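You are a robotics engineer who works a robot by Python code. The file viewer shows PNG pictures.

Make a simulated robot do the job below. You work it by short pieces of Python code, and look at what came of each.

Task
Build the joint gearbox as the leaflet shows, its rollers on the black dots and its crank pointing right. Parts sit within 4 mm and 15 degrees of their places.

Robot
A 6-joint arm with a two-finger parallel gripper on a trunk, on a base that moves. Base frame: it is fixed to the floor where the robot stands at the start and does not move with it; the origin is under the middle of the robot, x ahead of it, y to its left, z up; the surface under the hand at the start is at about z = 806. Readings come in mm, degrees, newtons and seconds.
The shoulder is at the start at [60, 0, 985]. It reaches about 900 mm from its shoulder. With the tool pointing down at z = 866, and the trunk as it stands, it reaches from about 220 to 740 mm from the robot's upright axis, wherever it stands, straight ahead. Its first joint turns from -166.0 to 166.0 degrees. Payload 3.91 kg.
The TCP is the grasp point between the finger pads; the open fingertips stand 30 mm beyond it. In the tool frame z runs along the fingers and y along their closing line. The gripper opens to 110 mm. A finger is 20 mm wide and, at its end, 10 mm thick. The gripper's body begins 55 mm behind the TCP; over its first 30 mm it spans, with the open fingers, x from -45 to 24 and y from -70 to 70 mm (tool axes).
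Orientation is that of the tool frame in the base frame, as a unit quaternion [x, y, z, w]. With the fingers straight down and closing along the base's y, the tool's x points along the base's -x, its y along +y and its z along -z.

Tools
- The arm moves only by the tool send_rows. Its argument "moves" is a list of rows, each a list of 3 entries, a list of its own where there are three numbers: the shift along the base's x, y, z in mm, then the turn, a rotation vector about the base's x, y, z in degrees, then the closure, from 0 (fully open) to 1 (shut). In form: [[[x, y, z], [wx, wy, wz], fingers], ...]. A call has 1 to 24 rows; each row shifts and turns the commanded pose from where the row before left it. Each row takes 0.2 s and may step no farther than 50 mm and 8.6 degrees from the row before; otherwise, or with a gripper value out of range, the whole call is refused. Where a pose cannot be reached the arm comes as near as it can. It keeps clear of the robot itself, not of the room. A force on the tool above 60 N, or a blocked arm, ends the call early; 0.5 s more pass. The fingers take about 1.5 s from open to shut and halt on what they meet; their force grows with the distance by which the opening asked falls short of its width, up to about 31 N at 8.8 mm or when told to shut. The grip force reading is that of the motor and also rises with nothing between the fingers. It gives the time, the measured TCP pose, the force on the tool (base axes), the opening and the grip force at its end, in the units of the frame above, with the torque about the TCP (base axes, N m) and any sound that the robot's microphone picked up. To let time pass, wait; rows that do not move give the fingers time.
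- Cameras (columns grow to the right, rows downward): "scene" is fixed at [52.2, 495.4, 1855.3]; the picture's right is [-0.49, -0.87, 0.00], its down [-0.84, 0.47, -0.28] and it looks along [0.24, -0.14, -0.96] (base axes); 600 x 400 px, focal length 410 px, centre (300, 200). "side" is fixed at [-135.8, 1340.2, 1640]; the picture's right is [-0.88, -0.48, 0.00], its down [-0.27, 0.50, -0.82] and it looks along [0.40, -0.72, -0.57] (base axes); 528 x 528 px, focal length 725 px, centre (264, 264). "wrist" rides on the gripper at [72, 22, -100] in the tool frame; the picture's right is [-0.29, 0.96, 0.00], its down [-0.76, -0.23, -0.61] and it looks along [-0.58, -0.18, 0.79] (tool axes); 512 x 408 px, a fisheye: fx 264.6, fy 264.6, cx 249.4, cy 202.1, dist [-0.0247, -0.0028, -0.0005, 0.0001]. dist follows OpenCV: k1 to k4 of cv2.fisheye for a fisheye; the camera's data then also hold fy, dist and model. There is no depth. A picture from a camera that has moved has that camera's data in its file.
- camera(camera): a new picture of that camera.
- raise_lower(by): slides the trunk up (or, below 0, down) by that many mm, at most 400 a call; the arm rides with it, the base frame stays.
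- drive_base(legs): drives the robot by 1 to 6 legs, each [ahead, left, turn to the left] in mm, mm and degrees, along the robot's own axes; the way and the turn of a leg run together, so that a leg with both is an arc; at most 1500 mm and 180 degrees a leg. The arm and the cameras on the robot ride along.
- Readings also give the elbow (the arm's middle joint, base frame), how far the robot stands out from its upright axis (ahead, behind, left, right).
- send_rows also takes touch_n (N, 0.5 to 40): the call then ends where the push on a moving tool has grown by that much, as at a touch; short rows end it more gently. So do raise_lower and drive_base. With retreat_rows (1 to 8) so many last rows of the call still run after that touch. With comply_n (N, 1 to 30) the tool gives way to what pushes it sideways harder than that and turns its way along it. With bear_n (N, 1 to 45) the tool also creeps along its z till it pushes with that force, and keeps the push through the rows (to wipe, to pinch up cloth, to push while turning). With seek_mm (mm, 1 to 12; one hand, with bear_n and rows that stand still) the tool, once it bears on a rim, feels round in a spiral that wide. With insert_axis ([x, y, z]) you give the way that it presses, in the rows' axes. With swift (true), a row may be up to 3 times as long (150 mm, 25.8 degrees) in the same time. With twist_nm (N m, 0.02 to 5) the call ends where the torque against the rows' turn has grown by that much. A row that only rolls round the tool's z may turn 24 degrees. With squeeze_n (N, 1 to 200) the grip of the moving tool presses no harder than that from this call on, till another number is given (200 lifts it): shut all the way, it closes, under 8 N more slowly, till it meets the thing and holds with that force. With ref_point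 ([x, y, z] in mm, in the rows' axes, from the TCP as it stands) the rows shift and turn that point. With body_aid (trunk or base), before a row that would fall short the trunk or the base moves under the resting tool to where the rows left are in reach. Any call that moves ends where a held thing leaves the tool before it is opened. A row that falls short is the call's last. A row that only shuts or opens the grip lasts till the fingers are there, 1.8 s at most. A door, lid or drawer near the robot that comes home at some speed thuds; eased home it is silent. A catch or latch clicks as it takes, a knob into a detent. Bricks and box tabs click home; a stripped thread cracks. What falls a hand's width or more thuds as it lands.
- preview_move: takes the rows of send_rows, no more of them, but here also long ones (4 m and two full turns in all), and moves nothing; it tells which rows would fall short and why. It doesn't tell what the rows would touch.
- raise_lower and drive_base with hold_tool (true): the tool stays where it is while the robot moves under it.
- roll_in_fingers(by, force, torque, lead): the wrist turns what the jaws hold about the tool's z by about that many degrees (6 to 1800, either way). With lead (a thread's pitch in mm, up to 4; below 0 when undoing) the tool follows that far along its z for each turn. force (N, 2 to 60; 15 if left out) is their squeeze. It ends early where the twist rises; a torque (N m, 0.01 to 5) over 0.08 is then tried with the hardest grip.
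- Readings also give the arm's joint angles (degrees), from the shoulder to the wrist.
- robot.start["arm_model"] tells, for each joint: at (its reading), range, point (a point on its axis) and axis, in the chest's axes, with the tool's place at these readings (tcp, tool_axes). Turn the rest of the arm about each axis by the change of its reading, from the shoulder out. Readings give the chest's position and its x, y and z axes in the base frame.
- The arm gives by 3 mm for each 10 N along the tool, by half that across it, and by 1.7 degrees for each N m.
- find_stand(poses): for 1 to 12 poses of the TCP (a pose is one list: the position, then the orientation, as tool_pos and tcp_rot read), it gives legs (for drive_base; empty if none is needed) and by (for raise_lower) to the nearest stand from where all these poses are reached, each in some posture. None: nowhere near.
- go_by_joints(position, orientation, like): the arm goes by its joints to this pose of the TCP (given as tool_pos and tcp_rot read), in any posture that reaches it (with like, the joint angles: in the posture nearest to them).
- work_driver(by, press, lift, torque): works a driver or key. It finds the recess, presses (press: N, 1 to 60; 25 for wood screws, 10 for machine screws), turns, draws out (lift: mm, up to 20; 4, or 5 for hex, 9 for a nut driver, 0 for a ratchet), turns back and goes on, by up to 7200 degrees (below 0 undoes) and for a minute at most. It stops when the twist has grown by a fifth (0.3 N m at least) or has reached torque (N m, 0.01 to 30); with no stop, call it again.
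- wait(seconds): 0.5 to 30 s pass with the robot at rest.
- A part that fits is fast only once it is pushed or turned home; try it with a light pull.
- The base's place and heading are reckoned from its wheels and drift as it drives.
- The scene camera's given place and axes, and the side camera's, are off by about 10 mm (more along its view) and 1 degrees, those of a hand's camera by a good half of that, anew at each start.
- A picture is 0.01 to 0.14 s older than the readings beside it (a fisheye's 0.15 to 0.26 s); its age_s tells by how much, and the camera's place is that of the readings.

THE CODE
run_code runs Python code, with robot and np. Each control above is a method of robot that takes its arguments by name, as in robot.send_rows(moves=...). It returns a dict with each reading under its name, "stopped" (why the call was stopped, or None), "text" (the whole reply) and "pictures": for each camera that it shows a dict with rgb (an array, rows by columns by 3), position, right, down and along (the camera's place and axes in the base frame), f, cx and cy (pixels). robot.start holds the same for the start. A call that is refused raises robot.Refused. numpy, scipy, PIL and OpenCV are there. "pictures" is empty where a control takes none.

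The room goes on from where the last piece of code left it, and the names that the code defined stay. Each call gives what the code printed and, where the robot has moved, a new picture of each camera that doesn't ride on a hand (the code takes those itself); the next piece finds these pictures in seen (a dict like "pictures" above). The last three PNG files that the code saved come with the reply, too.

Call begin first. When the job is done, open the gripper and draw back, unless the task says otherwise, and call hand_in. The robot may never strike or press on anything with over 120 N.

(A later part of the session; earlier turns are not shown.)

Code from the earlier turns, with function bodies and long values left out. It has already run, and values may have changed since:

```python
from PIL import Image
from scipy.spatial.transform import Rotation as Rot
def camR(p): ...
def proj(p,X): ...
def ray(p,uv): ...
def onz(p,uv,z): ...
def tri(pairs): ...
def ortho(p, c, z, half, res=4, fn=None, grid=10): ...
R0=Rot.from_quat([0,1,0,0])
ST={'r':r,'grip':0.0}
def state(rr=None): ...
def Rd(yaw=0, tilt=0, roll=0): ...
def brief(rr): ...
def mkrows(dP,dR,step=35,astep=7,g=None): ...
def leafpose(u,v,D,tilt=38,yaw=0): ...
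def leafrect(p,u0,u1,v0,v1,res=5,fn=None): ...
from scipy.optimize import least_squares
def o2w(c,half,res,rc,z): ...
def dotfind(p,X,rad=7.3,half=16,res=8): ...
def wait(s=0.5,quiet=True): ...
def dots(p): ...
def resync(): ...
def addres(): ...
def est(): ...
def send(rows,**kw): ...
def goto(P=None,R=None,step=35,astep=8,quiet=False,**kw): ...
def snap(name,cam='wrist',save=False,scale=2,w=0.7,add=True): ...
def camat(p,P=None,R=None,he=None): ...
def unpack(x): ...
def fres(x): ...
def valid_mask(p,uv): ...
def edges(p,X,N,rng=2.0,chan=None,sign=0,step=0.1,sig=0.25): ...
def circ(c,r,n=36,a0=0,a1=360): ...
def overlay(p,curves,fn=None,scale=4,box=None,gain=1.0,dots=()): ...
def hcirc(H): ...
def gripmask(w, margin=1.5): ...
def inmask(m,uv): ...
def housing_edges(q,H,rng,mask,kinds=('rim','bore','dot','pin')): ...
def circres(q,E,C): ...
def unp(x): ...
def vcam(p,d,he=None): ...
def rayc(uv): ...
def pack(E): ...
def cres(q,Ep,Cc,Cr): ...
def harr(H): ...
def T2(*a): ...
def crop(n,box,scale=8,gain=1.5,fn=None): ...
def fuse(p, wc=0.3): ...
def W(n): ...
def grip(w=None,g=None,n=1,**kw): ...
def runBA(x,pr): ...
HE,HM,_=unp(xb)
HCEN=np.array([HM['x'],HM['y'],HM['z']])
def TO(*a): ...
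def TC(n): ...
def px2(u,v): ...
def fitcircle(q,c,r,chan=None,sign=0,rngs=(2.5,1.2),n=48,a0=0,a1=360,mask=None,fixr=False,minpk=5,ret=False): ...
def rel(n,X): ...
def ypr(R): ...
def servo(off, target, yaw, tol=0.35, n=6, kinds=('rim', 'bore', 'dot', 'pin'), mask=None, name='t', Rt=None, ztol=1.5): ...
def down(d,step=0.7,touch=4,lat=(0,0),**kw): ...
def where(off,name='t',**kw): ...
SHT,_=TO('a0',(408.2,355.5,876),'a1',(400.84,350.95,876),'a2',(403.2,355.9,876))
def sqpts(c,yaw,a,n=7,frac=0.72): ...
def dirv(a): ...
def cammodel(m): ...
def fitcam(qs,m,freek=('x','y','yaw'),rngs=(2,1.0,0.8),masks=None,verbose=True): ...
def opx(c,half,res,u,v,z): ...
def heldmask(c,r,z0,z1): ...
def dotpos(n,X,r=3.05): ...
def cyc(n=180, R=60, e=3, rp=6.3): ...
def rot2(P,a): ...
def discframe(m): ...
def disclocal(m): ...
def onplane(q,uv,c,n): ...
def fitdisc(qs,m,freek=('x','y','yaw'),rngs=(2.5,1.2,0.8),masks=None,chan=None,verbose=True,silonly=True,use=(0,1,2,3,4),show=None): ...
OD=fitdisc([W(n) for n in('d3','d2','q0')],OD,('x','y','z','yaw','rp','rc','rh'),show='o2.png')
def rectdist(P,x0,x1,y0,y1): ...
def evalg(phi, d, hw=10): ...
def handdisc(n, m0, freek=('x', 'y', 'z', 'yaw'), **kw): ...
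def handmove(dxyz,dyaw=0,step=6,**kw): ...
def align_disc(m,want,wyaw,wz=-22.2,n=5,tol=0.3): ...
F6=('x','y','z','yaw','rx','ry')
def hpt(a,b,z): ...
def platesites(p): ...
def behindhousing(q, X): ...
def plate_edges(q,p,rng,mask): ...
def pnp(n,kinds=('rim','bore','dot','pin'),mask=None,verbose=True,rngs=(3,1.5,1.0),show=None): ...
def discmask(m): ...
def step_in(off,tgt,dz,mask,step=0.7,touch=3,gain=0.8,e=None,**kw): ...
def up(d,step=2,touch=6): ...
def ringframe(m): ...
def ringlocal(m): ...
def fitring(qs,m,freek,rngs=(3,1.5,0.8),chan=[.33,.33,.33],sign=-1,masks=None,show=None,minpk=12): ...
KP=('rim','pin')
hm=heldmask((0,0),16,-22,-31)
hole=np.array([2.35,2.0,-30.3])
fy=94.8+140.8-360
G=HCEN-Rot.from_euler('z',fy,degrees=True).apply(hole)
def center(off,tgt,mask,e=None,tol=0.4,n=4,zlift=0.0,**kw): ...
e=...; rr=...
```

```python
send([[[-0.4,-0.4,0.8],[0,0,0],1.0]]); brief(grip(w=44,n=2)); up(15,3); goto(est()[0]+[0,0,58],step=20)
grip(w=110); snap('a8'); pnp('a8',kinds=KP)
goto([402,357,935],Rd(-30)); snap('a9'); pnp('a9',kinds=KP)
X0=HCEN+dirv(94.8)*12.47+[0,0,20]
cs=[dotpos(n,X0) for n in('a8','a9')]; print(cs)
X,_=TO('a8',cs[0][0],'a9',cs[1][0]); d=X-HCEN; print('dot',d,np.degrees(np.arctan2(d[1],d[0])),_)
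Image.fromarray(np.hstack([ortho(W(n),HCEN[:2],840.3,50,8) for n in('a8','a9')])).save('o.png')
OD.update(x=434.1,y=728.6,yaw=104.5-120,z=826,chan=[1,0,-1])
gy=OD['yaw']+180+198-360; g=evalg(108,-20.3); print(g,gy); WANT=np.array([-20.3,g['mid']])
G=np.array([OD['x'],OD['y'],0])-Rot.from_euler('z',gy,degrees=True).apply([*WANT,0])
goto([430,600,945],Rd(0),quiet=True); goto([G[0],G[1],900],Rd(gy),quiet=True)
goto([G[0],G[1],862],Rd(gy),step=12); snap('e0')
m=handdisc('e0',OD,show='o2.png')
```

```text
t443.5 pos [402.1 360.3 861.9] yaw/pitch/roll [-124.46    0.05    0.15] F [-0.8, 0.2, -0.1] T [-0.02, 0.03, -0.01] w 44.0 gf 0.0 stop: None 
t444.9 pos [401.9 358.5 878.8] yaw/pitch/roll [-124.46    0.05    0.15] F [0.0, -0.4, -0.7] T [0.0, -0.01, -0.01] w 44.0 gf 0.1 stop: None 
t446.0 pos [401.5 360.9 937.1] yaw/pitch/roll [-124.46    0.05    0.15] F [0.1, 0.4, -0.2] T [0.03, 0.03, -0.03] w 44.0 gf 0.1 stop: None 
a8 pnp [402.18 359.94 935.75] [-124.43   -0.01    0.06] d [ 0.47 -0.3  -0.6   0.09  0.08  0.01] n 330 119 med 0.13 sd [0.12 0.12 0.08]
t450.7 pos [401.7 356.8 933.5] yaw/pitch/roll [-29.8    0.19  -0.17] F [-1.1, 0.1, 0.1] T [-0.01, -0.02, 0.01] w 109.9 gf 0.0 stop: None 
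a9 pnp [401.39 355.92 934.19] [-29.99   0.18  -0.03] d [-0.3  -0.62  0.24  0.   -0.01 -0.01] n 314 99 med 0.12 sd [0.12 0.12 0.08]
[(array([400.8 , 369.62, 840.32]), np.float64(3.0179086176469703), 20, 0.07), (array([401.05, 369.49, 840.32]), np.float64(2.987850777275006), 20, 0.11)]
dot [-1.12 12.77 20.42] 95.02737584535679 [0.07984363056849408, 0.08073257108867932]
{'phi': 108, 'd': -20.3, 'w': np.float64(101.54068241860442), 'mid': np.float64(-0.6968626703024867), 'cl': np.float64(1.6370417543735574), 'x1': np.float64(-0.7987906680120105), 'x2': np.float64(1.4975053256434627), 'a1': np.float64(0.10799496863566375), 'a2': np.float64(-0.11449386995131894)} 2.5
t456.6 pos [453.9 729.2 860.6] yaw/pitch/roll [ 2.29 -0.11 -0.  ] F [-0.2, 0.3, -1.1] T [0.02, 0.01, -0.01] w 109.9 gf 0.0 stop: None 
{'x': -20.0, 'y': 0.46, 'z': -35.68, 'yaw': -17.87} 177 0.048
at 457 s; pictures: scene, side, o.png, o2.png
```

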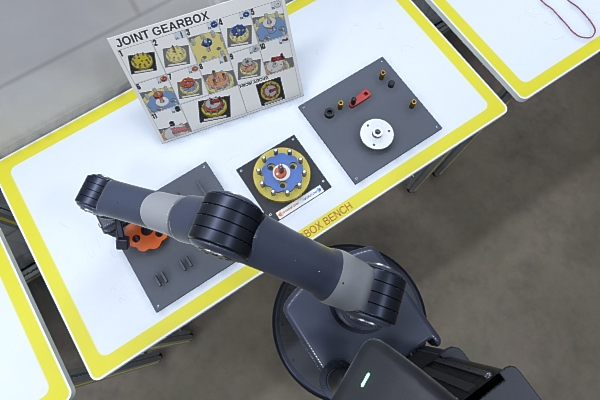

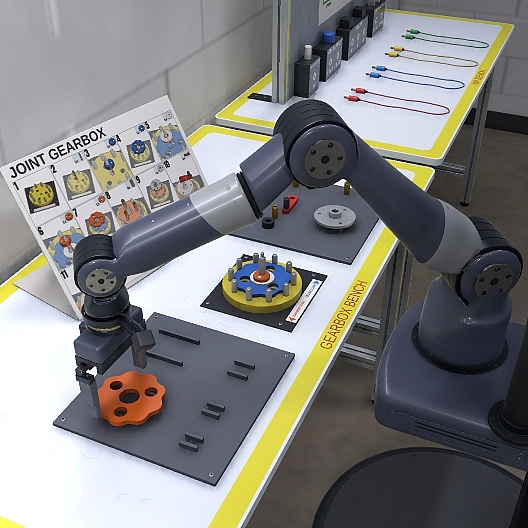

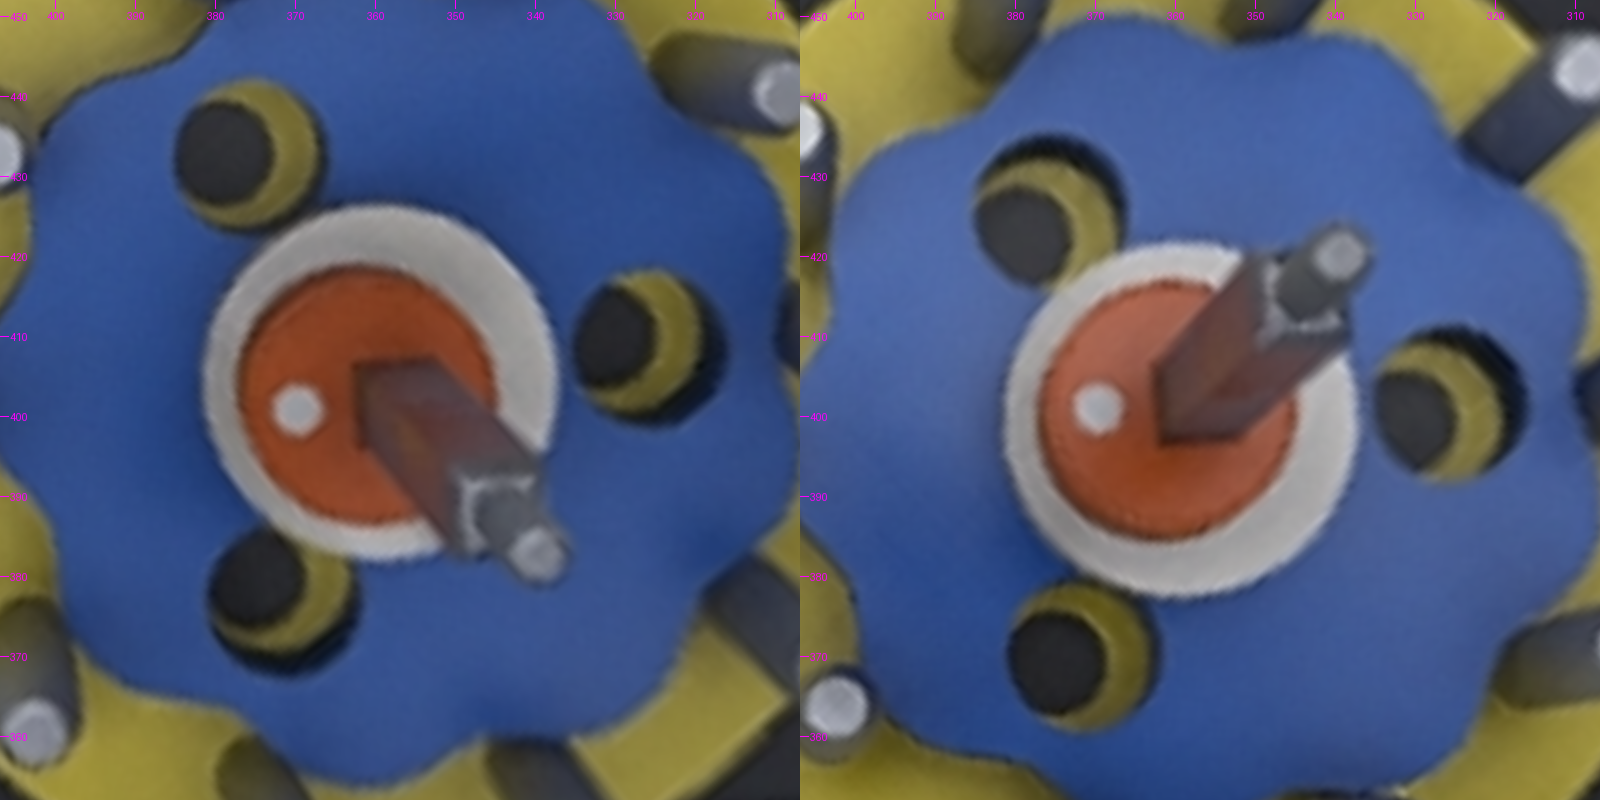

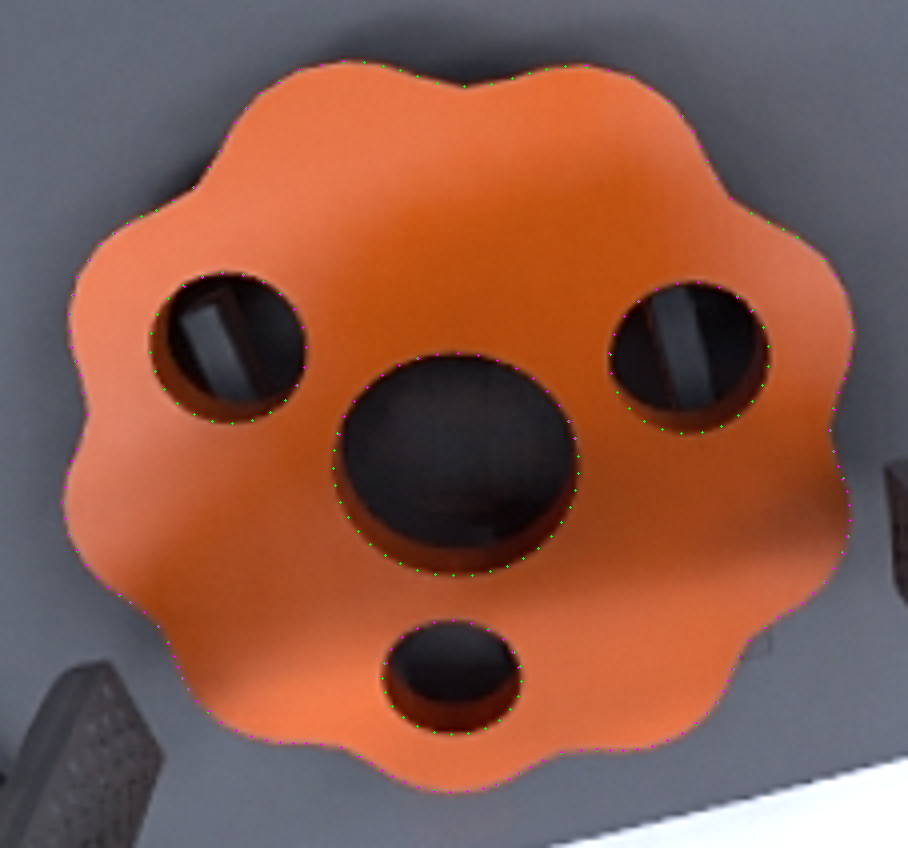

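```python
d=(est()[1]*R0.inv()).apply([m['x']-WANT[0],m['y']-WANT[1],0])
rr=down(-21.3-m['z'],step=1.5,touch=3,lat=d[:2])
m=align_disc(dict(m,x=WANT[0],y=WANT[1],z=-21.3),WANT,-18,wz=-21.3)
if abs(m['x']-WANT[0])<0.6:
    brief(grip(g=1.0,squeeze_n=6)); brief(grip(g=1.0,squeeze_n=200,n=3))
    snap('t'); m=fitdisc([TC('t')],m,F6)
    goto(est()[0]+[0,0,6],step=1.5); snap('e1',save=True); m=fitdisc([TC('e1')],m,F6)
```

```text
t459.6 pos [454.  729.7 848.9] yaw/pitch/roll [ 2.29 -0.11 -0.  ] F [1.1, -0.1, 1.5] T [0.04, 0.02, 0.0] w 109.9 gf 0.0 stop: None 
{'x': -20.42, 'y': 0.34, 'z': -23.59, 'yaw': -17.87} 162 0.049
{'x': -20.35, 'y': -1.7, 'z': -20.49, 'yaw': -17.86} 165 0.06
{'x': -19.56, 'y': 0.1, 'z': -21.06, 'yaw': -17.86} 155 0.044
{'x': -20.79, 'y': -0.39, 'z': -21.67, 'yaw': -17.86} 162 0.043
{'x': -20.24, 'y': -0.89, 'z': -21.24, 'yaw': -17.85} 162 0.046
t467.2 pos [454.5 730.5 848.1] yaw/pitch/roll [ 2.29  0.23 -0.11] F [-0.1, 0.5, -0.2] T [0.06, -0.01, 0.0] w 101.2 gf 7.0 stop: None 
t467.9 pos [455.9 730.6 846. ] yaw/pitch/roll [ 2.41  0.23 -0.22] F [0.6, 1.2, -0.3] T [0.08, 0.01, -0.02] w 100.7 gf 29.6 stop: None 
{'x': -20.74, 'y': -0.72, 'z': -20.77, 'yaw': -17.72, 'rx': 0.17, 'ry': -0.1} 154 0.05
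t469.8 pos [455.  731.5 849.7] yaw/pitch/roll [ 2.29  0.24 -0.34] F [0.8, -1.0, -0.9] T [-0.01, -0.05, -0.02] w 100.7 gf 30.0 stop: None 
{'x': -20.74, 'y': -0.72, 'z': -20.78, 'yaw': -17.73, 'rx': 0.17, 'ry': -0.11} 154 0.055
at 471 s; pictures: scene, side, e1.png
```

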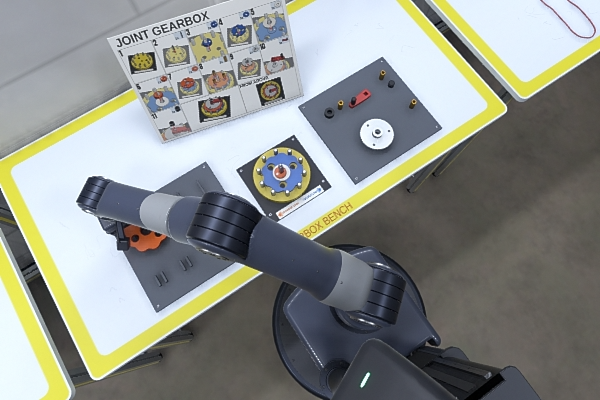

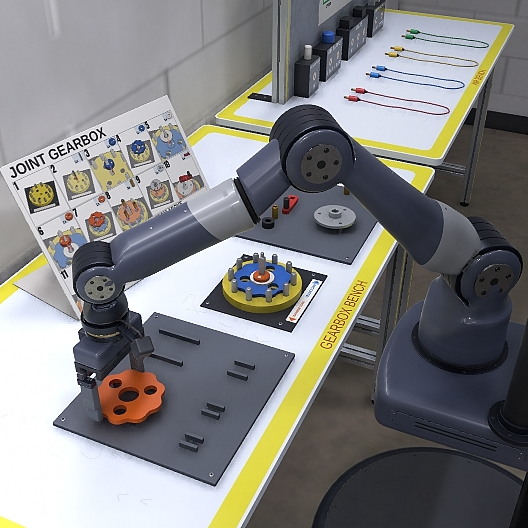

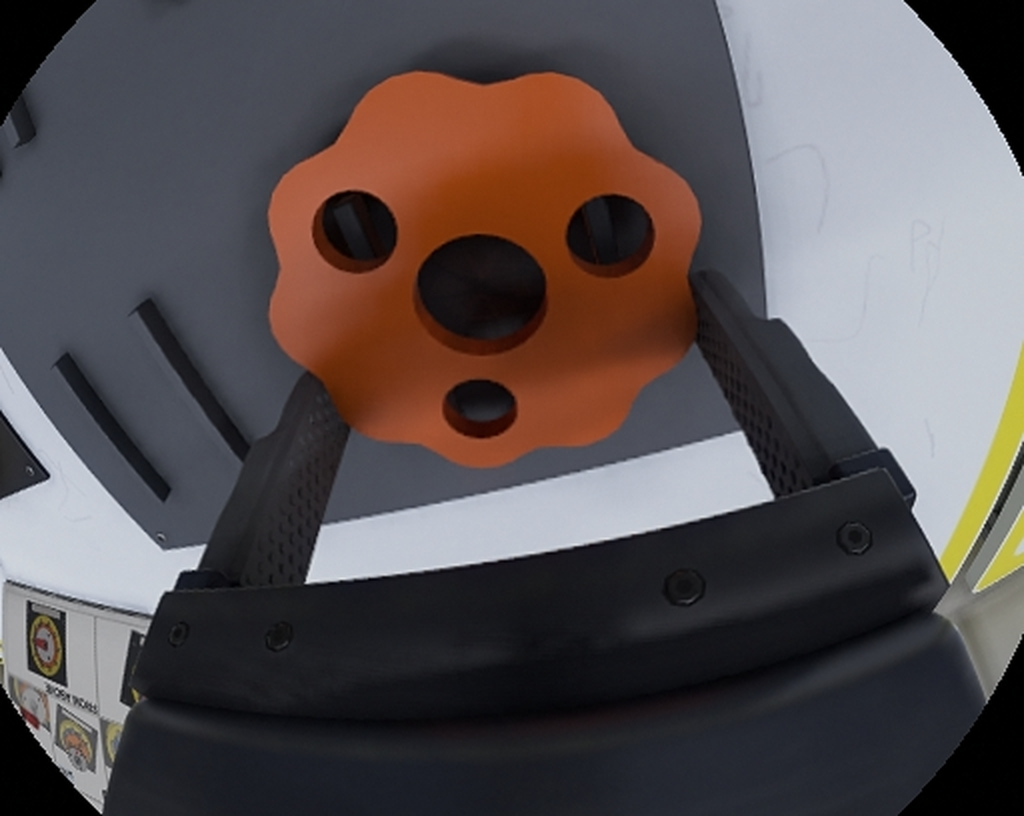

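```python
HDISC=dict(m); print(evalg(90-m['yaw'],m['x'])['cl'])
hm=discmask(HDISC)
goto(est()[0]+[0,0,95],step=20,quiet=True)
fy=HM['ph']-HDISC['yaw']; DC2=HCEN+dirv(94.8)*2.85
dof=np.array([HDISC['x'],HDISC['y'],HDISC['z']-8])
G=DC2-Rot.from_euler('z',fy,degrees=True).apply(dof); print(fy,G)
goto([G[0],G[1],945],Rd(fy),step=25); e=where(dof,mask=hm,kinds=KP)+HCEN-DC2; fitdisc([TC('t')],HDISC,F6)
rr=down(e[2]-35,step=4,touch=3,lat=-e[:2])
P,R,e=servo(dof,DC2+[0,0,28],fy,mask=hm,tol=0.45,kinds=KP)
pnp('t',mask=hm,kinds=KP,show='o.png'); fitdisc([TC('t')],HDISC,F6);
```

```text
1.4569850995083682
-67.8401315403477 [410.3  340.78 849.1 ]
t475.9 pos [408.9 340.1 946. ] yaw/pitch/roll [-67.57   0.16   0.03] F [-0.2, -0.2, -1.5] T [-0.03, -0.02, -0.04] w 100.7 gf 29.3 stop: None 
  point vs housing centre [-0.93  2.79 98.23] ypr [-67.58   0.16   0.02] meanF [0.29, 0.25, -1.61] T [-0.04, 0.01, 0.01] w 100.7
{'x': -20.76, 'y': -0.74, 'z': -21.11, 'yaw': -17.7, 'rx': 0.14, 'ry': -0.45} 155 0.063
t480.3 pos [409.4 341.6 882.5] yaw/pitch/roll [-67.57   0.16   0.03] F [0.2, -0.5, -1.5] T [-0.02, -0.04, 0.0] w 100.7 gf 29.1 stop: None 
 servo err [ 0.15 -0.62 -6.02] rot [-0.19 -0.09 -0.31]
 servo err [-0.05  0.05 -0.4 ] rot [-0.07 -0.12  0.22]
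t pnp [410.34 340.66 877.45] [-68.06   0.1   -0.08] d [0.03 0.4  0.03 0.05 0.05 0.04] n 153 58 med 0.09 sd [0.11 0.09 0.1 ]
{'x': -20.77, 'y': -0.73, 'z': -20.87, 'yaw': -17.7, 'rx': 0.26, 'ry': -0.24} 143 0.073
at 482 s; pictures: scene, side, o.png
```

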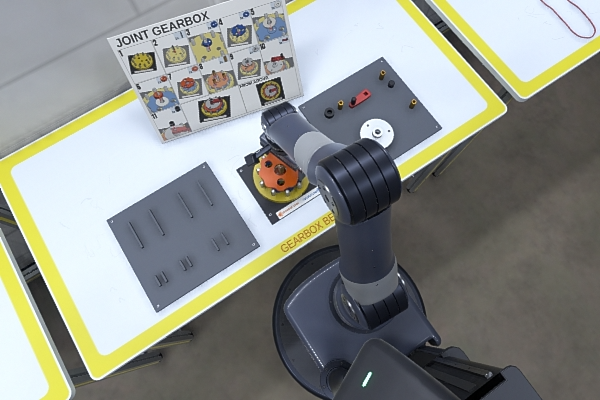

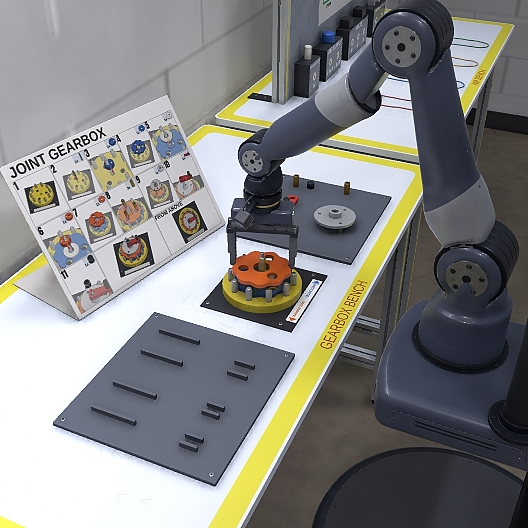

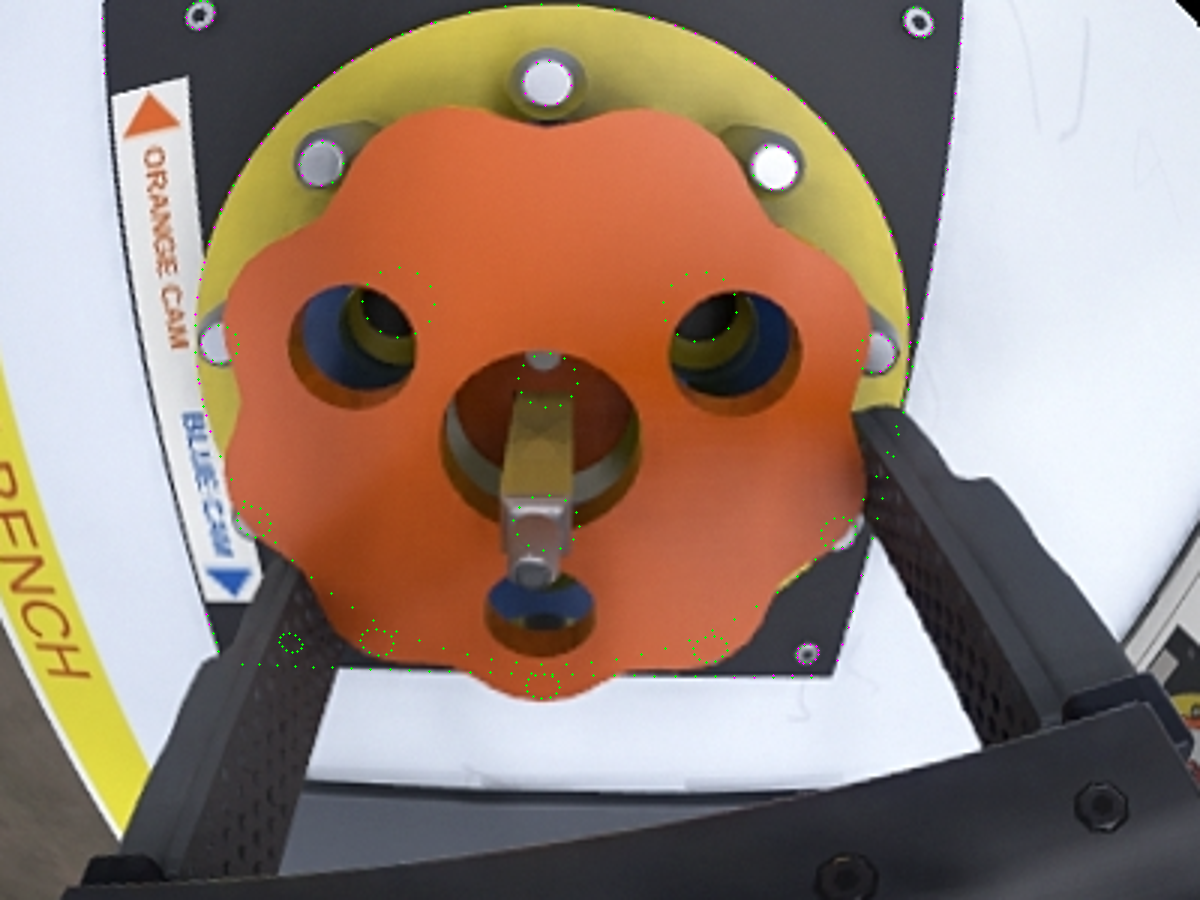

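```python
e=-e; e[2]+=28
for zt in(24.3,21.2,17):
    if np.linalg.norm(e[:2])>0.6 and e[2]>20.5: e=center(dof,DC2,hm,e,kinds=KP,tol=0.5,n=2)
    rr,e=step_in(dof,DC2,max(e[2]-zt,1),hm,e=e,step=0.5,touch=3,kinds=KP)
    if rr['stopped']: break
pnp('t',mask=hm,kinds=KP,show='o.png'); fitdisc([TC('t')],HDISC,F6,use=(0,2,3,4));
```

```text
t484.3 pos [409.3 340.3 871.4] yaw/pitch/roll [-68.08   0.19  -0.13] F [0.3, 0.2, -1.3] T [-0.02, -0.01, 0.02] w 100.7 gf 30.0 stop: None 
  point vs housing centre [-0.67  3.55 22.82] ypr [-68.03   0.12  -0.06] meanF [0.16, -0.21, -1.71] T [-0.05, 0.0, -0.02] w 100.7
  err to seat [-0.43  0.71 22.82]
  point vs housing centre [-0.53  2.5  23.04] ypr [-68.03   0.1   -0.09] meanF [-0.23, 0.21, -1.35] T [-0.01, 0.05, 0.03] w 100.7
t487.6 pos [412.1 340.4 870.1] yaw/pitch/roll [-67.98   0.19  -0.13] F [0.3, -0.2, -1.3] T [-0.05, 0.02, -0.01] w 100.7 gf 29.4 stop: None 
  point vs housing centre [ 0.37  2.63 20.32] ypr [-67.96   0.13  -0.13] meanF [-1.27, -0.13, -1.68] T [-0.03, 0.01, 0.07] w 100.7
  err to seat [ 0.6  -0.21 20.32]
t490.5 pos [410.9 340.  866.6] yaw/pitch/roll [-68.08   0.19  -0.13] F [-1.3, -0.9, -1.8] T [0.02, -0.03, -0.01] w 100.7 gf 29.8 stop: stopped in row 7: the force on the tool changed by as much as was asked; the commanded pose now lies on the row's line, as far along as the tool got 
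  point vs housing centre [ 0.29  2.6  18.29] ypr [-68.02   0.13  -0.09] meanF [0.0, 0.09, -1.4] T [-0.05, -0.01, 0.02] w 100.7
  err to seat [ 0.53 -0.24 18.29]
t pnp [410.84 340.46 867.34] [-68.02   0.13  -0.09] d [0.03 0.5  0.76 0.   0.03 0.02] n 220 55 med 0.09 sd [0.08 0.07 0.07]
{'x': -20.71, 'y': -0.71, 'z': -20.43, 'yaw': -17.71, 'rx': 0.18, 'ry': 0.57} 110 0.068
at 491 s; pictures: scene, side, o.png
```

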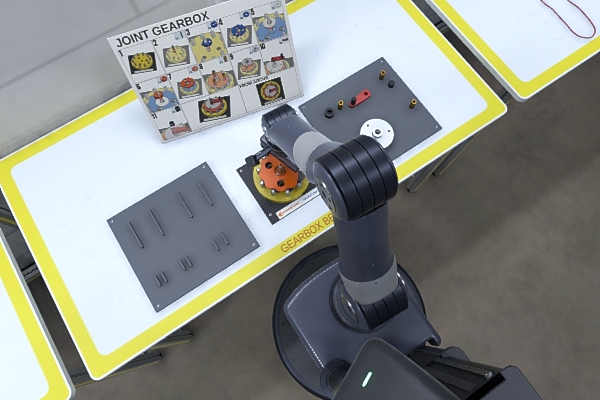

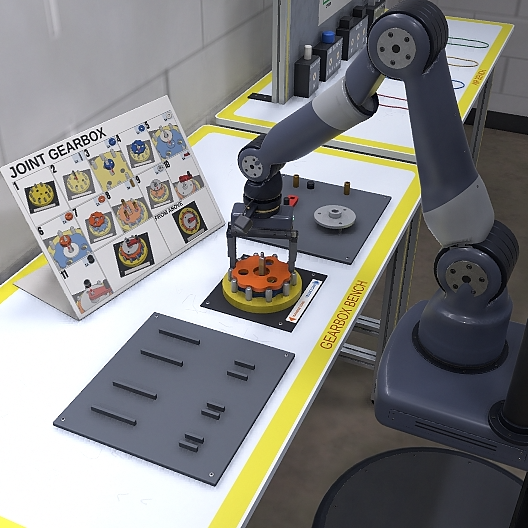

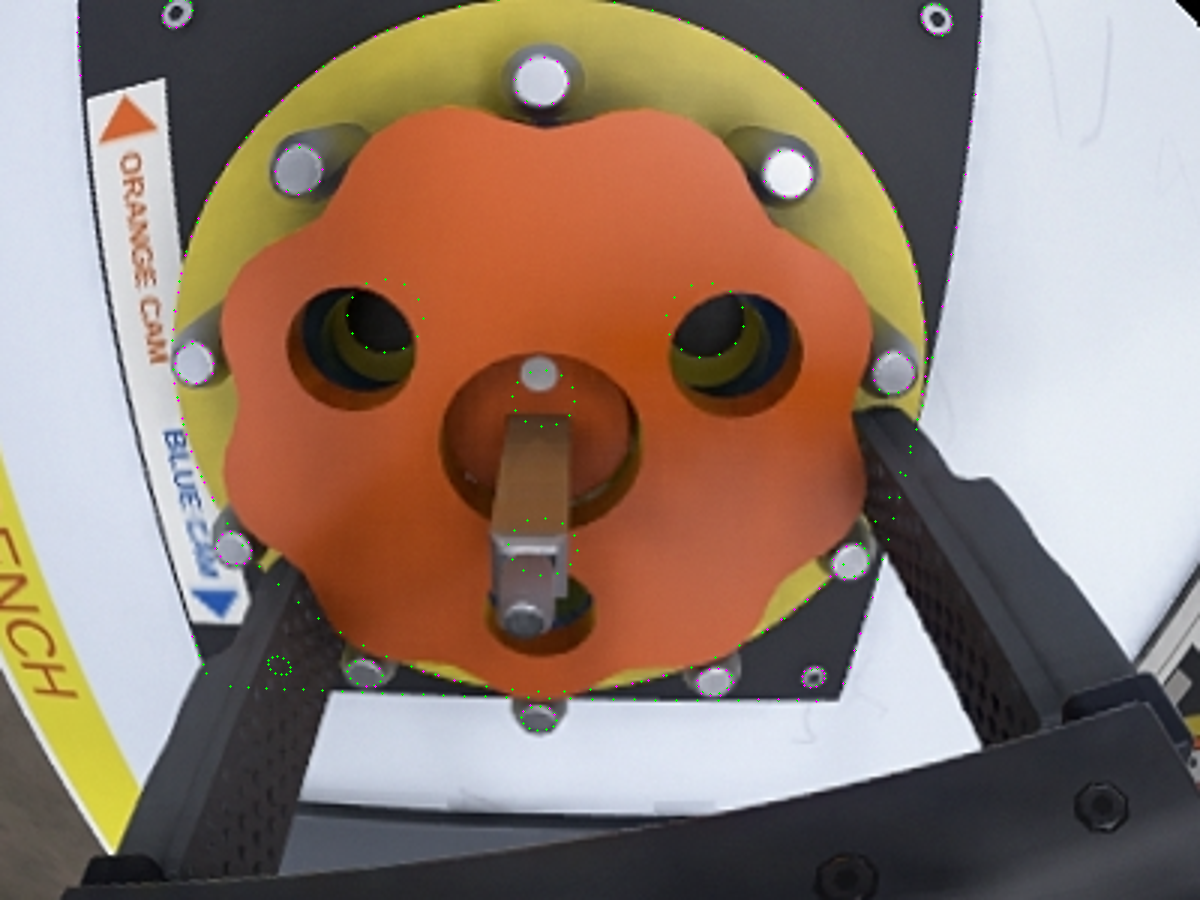

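```python
dof=np.array([-20.73,-0.72,-28.5])
send([[[-0.9,0.3,0.5],[0,0,0],1.0]]); e=where(dof,mask=hm,kinds=KP)+HCEN-DC2; print(e)
rr,e=step_in(dof,DC2,3.5,hm,e=e,step=0.4,touch=3.5,kinds=KP)
if not rr['stopped']: rr,e=step_in(dof,DC2,e[2]-9.5,hm,e=e,step=0.5,touch=3.5,kinds=KP,gain=0.4)
pnp('t',mask=hm,kinds=KP,show='o.png'); fitdisc([TC('t')],HDISC,F6,use=(0,2,3,4));
```

```text
point vs housing centre [-0.93  2.57 19.68] ypr [-68.01   0.16  -0.11] meanF [0.03, 0.18, -1.73] T [0.0, -0.02, 0.01] w 100.7
[-0.69 -0.27 19.68]
t494.6 pos [410.1 341.1 864. ] yaw/pitch/roll [-68.08   0.19  -0.13] F [0.2, -0.7, -1.5] T [-0.05, -0.02, 0.0] w 100.7 gf 29.1 stop: None 
  point vs housing centre [-0.38  3.37 15.35] ypr [-68.01   0.13  -0.1 ] meanF [-0.19, -0.77, -1.42] T [-0.04, -0.04, 0.0] w 100.7
  err to seat [-0.14  0.53 15.35]
t497.7 pos [410.6 340.  860.1] yaw/pitch/roll [-68.08   0.19  -0.13] F [0.0, -0.4, -1.5] T [-0.02, -0.01, 0.01] w 100.7 gf 29.3 stop: stopped in row 9: the force on the tool changed by as much as was asked; the commanded pose now lies on the row's line, as far along as the tool got 
  point vs housing centre [-0.66  3.28 12.26] ypr [-68.03   0.17  -0.12] meanF [0.15, 0.27, -1.55] T [-0.06, -0.02, 0.02] w 100.7
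  err to seat [-0.43  0.44 12.26]
t pnp [409.9  341.15 861.02] [-68.03   0.17  -0.12] d [-0.54  0.56 -0.37 -0.    0.04  0.  ] n 214 54 med 0.09 sd [0.07 0.07 0.06]
{'x': -20.71, 'y': -0.7, 'z': -20.61, 'yaw': -17.74, 'rx': 0.1, 'ry': 0.57} 109 0.063
at 498 s; pictures: scene, side, o.png
```

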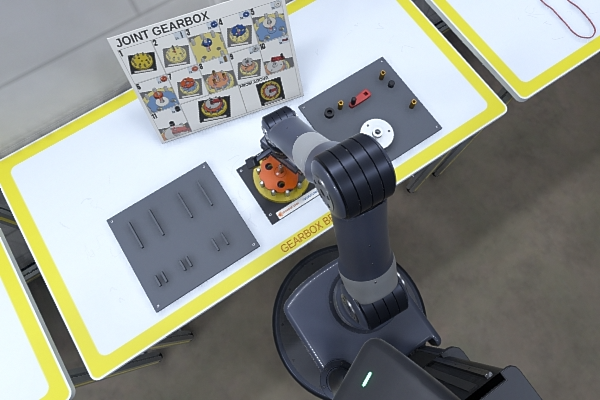

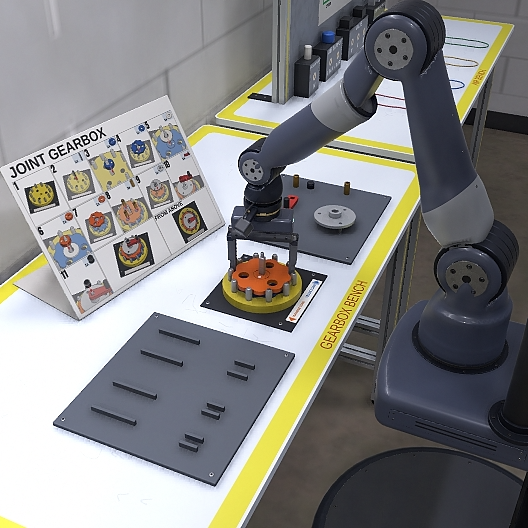

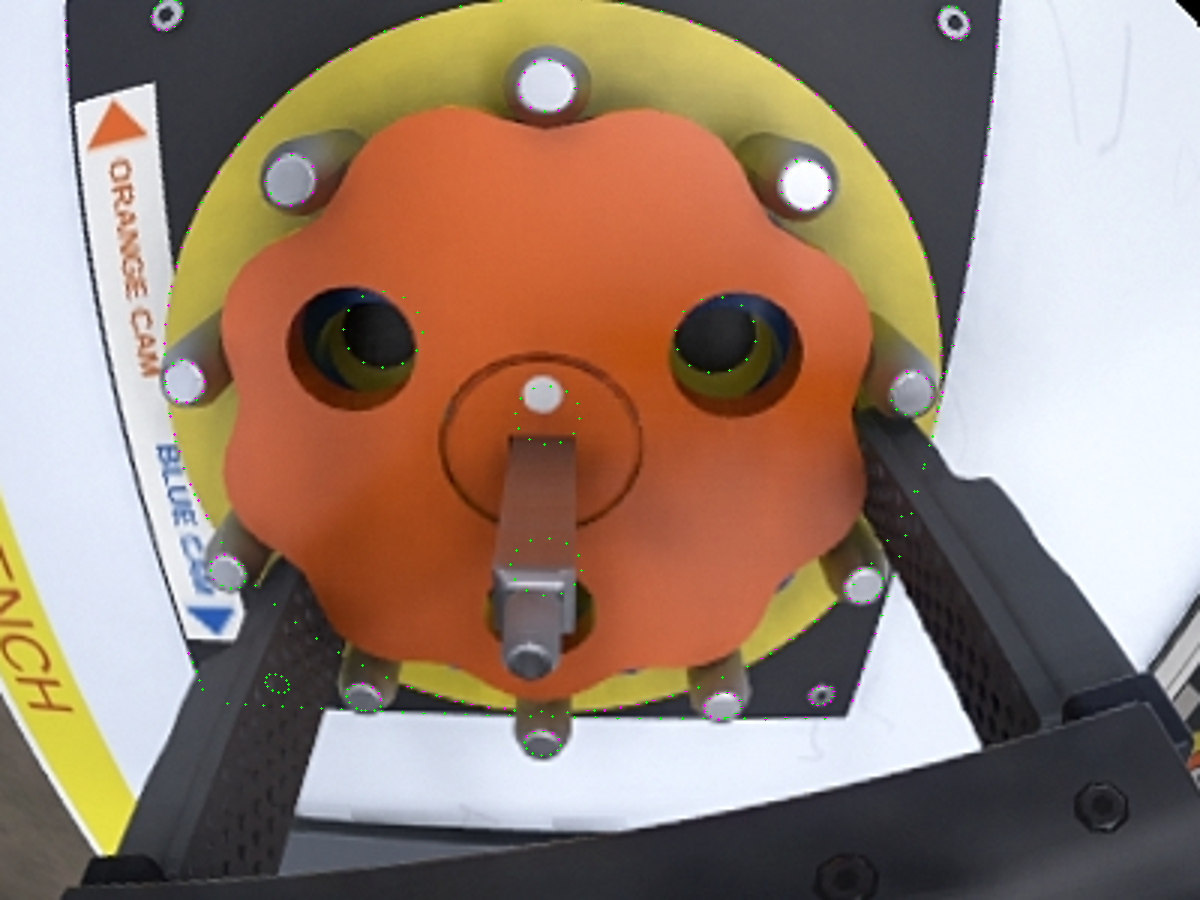

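```python
brief(grip(w=107,n=2)); rr=up(20,2)
if not rr['stopped']:
    goto(est()[0]+[0,0,58],step=20); snap('a10'); pnp('a10',kinds=KP)
    goto([420,357,935],Rd(4.4,-22)); snap('a11'); pnp('a11',kinds=KP)
    for n in('a10','a11'): ODs=fitdisc([W(n)],dict(OD,x=DC2[0],y=DC2[1],z=HCEN[2]+20,yaw=HM['ph']),('x','y','z','yaw'),use=(0,2,3,4))
    print(DC2)
    ortho(W('a11'),HCEN[:2],HCEN[2]+10,70,7,'o.png')
    goto([470,200,945],Rd(0),quiet=True); grip(w=50)
    goto([502,117,895],Rd(0)); snap('ra0')
    goto([502,117,895],Rd(-90)); snap('ra1')
    Image.fromarray(np.clip(np.hstack([ortho(W(n),(502,110),836,45,9) for n in('ra0','ra1')])*1.4,0,255).astype(np.uint8)).save('o2.png')
```

```text
t499.1 pos [410.8 341.  861. ] yaw/pitch/roll [-67.98  -0.1    0.06] F [-0.5, 0.0, 0.1] T [0.01, -0.01, -0.05] w 106.7 gf 0.0 stop: None 
t501.5 pos [410.1 340.9 881.1] yaw/pitch/roll [-67.98  -0.1    0.06] F [0.1, -0.4, 0.1] T [0.02, 0.01, -0.03] w 106.7 gf 0.0 stop: None 
t502.6 pos [411.3 339.3 937.4] yaw/pitch/roll [-67.98  -0.1    0.06] F [0.3, 0.0, 0.0] T [0.01, 0.01, -0.01] w 106.7 gf 0.0 stop: None 
a10 pnp [410.53 339.63 937.94] [-68.03  -0.09   0.02] d [-0.25 -0.08  0.12 -0.05  0.01 -0.01] n 330 107 med 0.12 sd [0.13 0.12 0.08]
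t505.8 pos [419.  358.  936.6] yaw/pitch/roll [ 4.71 22.03  0.22] F [-0.1, -0.2, 0.1] T [0.01, -0.02, 0.02] w 106.7 gf 0.1 stop: None 
a11 pnp [419.36 357.98 936.05] [ 4.52 22.03  0.22] d [ 0.13  0.53 -0.14  0.1  -0.03 -0.01] n 350 123 med 0.13 sd [0.13 0.13 0.09]
{'x': 401.36, 'y': 359.97, 'z': 839.85, 'yaw': -85.74} 160 0.094
{'x': 401.36, 'y': 360.02, 'z': 839.87, 'yaw': -85.78} 174 0.092
[401.81 359.72 820.32]
t510.4 pos [500.  117.2 895.2] yaw/pitch/roll [ 0.11 -0.11  0.23] F [-0.1, 0.0, 0.3] T [-0.01, -0.01, 0.0] w 49.5 gf 0.0 stop: None 
t514.1 pos [501.8 118.  896. ] yaw/pitch/roll [-89.84  -0.32   0.32] F [0.0, 0.0, 0.0] T [0.0, 0.02, 0.01] w 49.5 gf 0.1 stop: None
at 515 s; pictures: scene, side, o.png, o2.png
```

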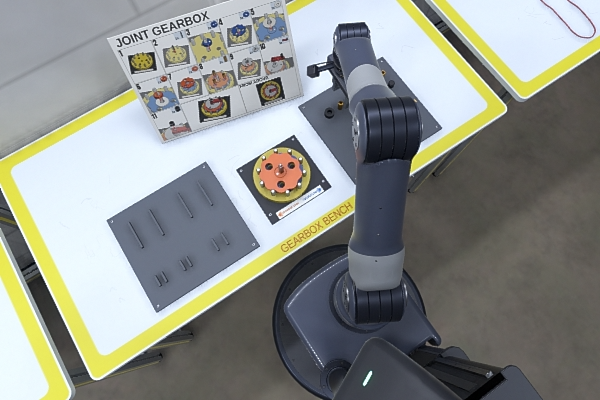

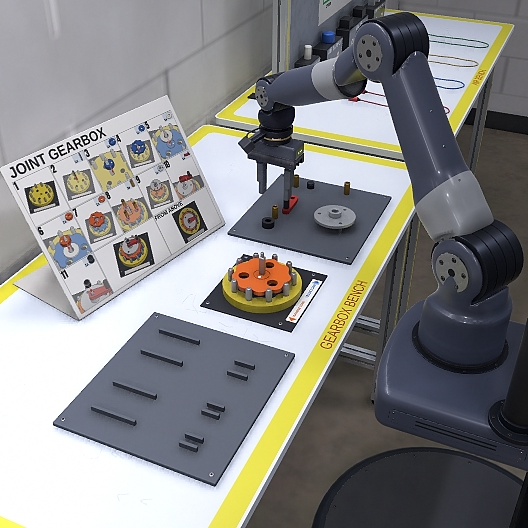

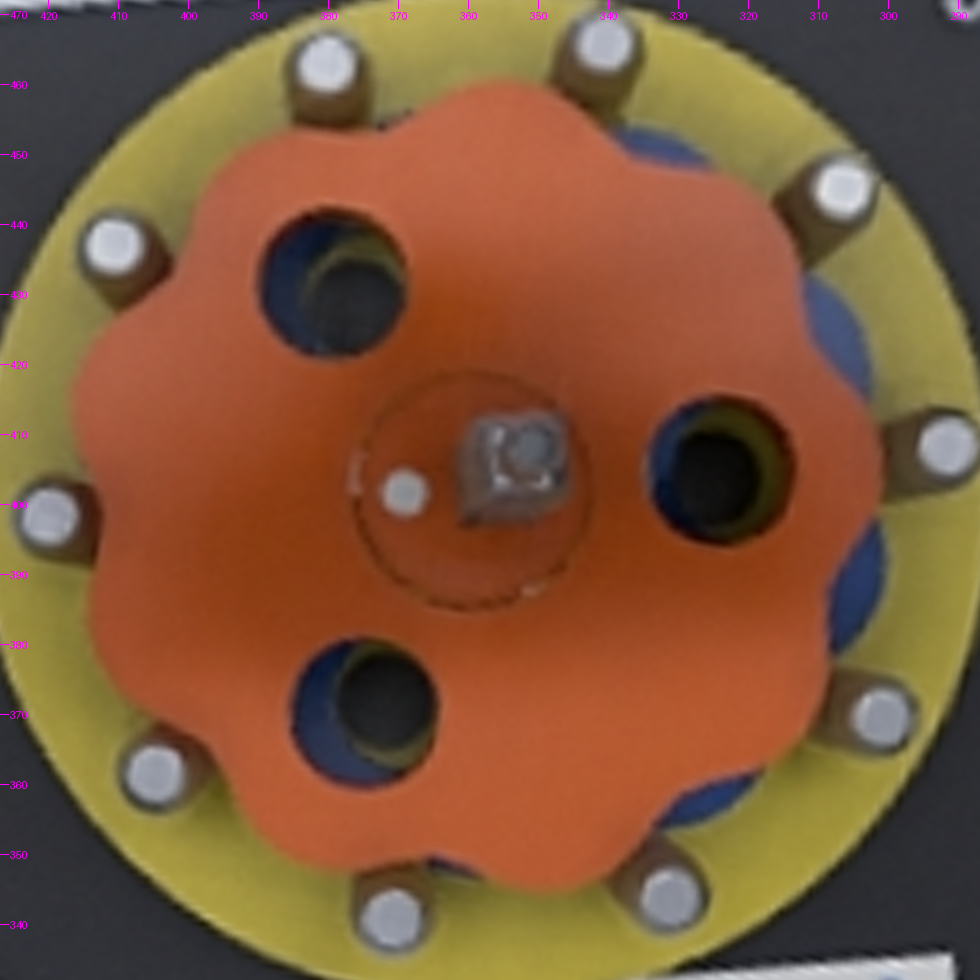

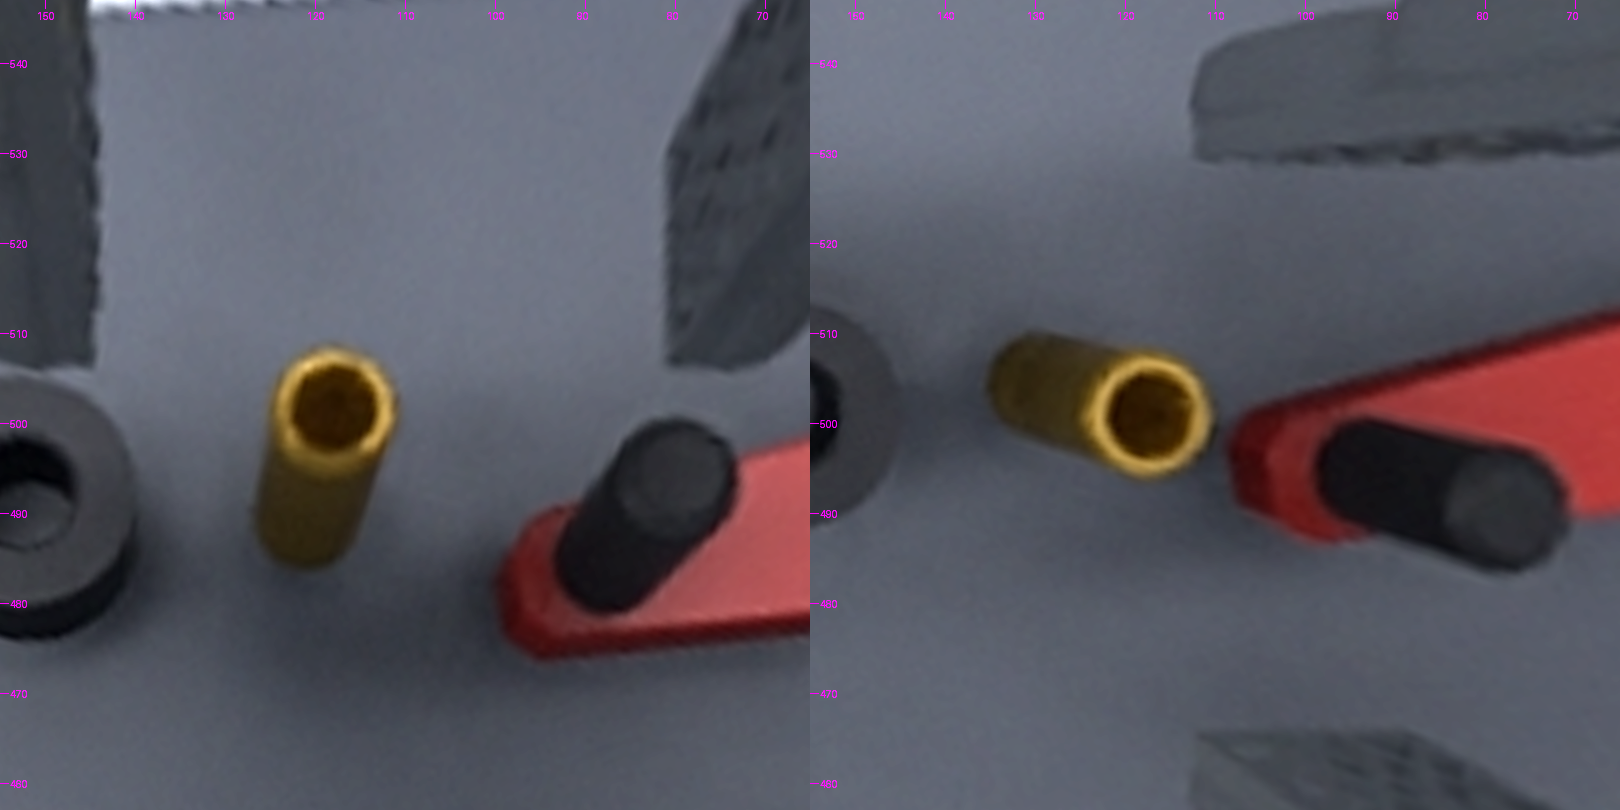

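```python
def fittube(qs,m,freek=('x','y'),rngs=(2,1,0.8),masks=None,verbose=True):
    m=dict(m)
    for rng in rngs:
        E=[]
        for i,q in enumerate(qs):
            c=np.array([m['x'],m['y'],m['z']]); mk=masks[i] if masks else gripmask(q['w'],0.3)
            X,N=circ(c,m['ri'],32); uv,pk,ok,so=edges(q,X,N,min(rng,1.8),[.5,.5,0],1); ok&=(pk>15)&~inmask(mk,uv)
            X,N=circ(c,m['ro'],32); uv2,pk,ok2,so=edges(q,X,N,min(rng,1.8),[.5,.5,0],-1); ok2&=(pk>15)&~inmask(mk,uv2)&(((q['position']-X)*N).sum(1)<0)
            E.append((uv[ok],uv2[ok2]))
        def f(y):
            mm=dict(m); mm.update(zip(freek,y)); c=np.array([mm['x'],mm['y'],mm['z']])
            return np.concatenate([np.r_[np.linalg.norm(onz(q,a,c[2])-c,axis=1)-mm['ri'],np.linalg.norm(onz(q,b,c[2])-c,axis=1)-mm['ro']] for q,(a,b) in zip(qs,E)])
        s=least_squares(f,[m[k] for k in freek],loss='cauchy',f_scale=0.25); m.update(zip(freek,map(float,s.x)))
    if verbose: print({k:round(v,2) for k,v in m.items()},len(s.fun),round(np.median(np.abs(s.fun)),3))
    return m
RA=fittube([W('ra0'),W('ra1')],dict(x=501.2,y=117.8,z=836,ri=4.8,ro=7),('x','y','z','ri','ro'))
def pick_roller_approach(Rm,gy):
    goto([Rm['x'],Rm['y'],880],Rd(gy),quiet=True); grip(w=32)
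    goto([Rm['x'],Rm['y'],873],Rd(gy),step=6); snap('t')
    c=rel('t',[Rm['x'],Rm['y'],Rm['z']]); m=fittube([TC('t')],dict(Rm,x=c[0],y=c[1],z=c[2]))
    d=(est()[1]*R0.inv()).apply([m['x'],m['y'],0])
    rr=down(-22.0-m['z'],step=1.2,touch=3,lat=d[:2]); snap('t')
    c=rel('t',[Rm['x'],Rm['y'],Rm['z']]); m=fittube([TC('t')],dict(Rm,x=c[0],y=c[1],z=c[2]))
    for i in range(3):
        if abs(m['y'])<0.6 and abs(m['x'])<1.5: break
        d=(est()[1]*R0.inv()).apply([m['x'],m['y'],0]); g=ST['grip']
        send([[d+[0,0,2],[0,0,0],g],[[0,0,-2],[0,0,0],g]]); snap('t')
        c=rel('t',[Rm['x'],Rm['y'],Rm['z']]); m=fittube([TC('t')],dict(Rm,x=c[0],y=c[1],z=c[2]))
    crop('t',(205,125,305,215),9,gain=1.4,fn='o.png')
    return m
m=pick_roller_approach(RA,-90)
```

```text
{'x': 500.97, 'y': 117.95, 'z': 837.37, 'ri': 4.75, 'ro': 6.38} 98 0.082
t517.1 pos [500.2 117.4 871.8] yaw/pitch/roll [-89.92  -0.4    0.08] F [0.1, 0.4, -0.7] T [0.02, 0.01, 0.05] w 31.7 gf 0.0 stop: None 
{'x': -0.47, 'y': -0.39, 'z': np.float64(-35.64), 'ri': 4.75, 'ro': 6.38} 49 0.082
t520.5 pos [499.9 118.3 859.4] yaw/pitch/roll [-89.92  -0.4    0.08] F [0.0, -0.1, 0.7] T [0.0, -0.02, -0.01] w 31.7 gf 0.0 stop: None 
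{'x': 1.31, 'y': 0.77, 'z': np.float64(-22.59), 'ri': 4.75, 'ro': 6.38} 47 0.089
{'x': -0.28, 'y': 0.39, 'z': np.float64(-22.18), 'ri': 4.75, 'ro': 6.38} 46 0.084
at 523 s; pictures: scene, side, o.png
```

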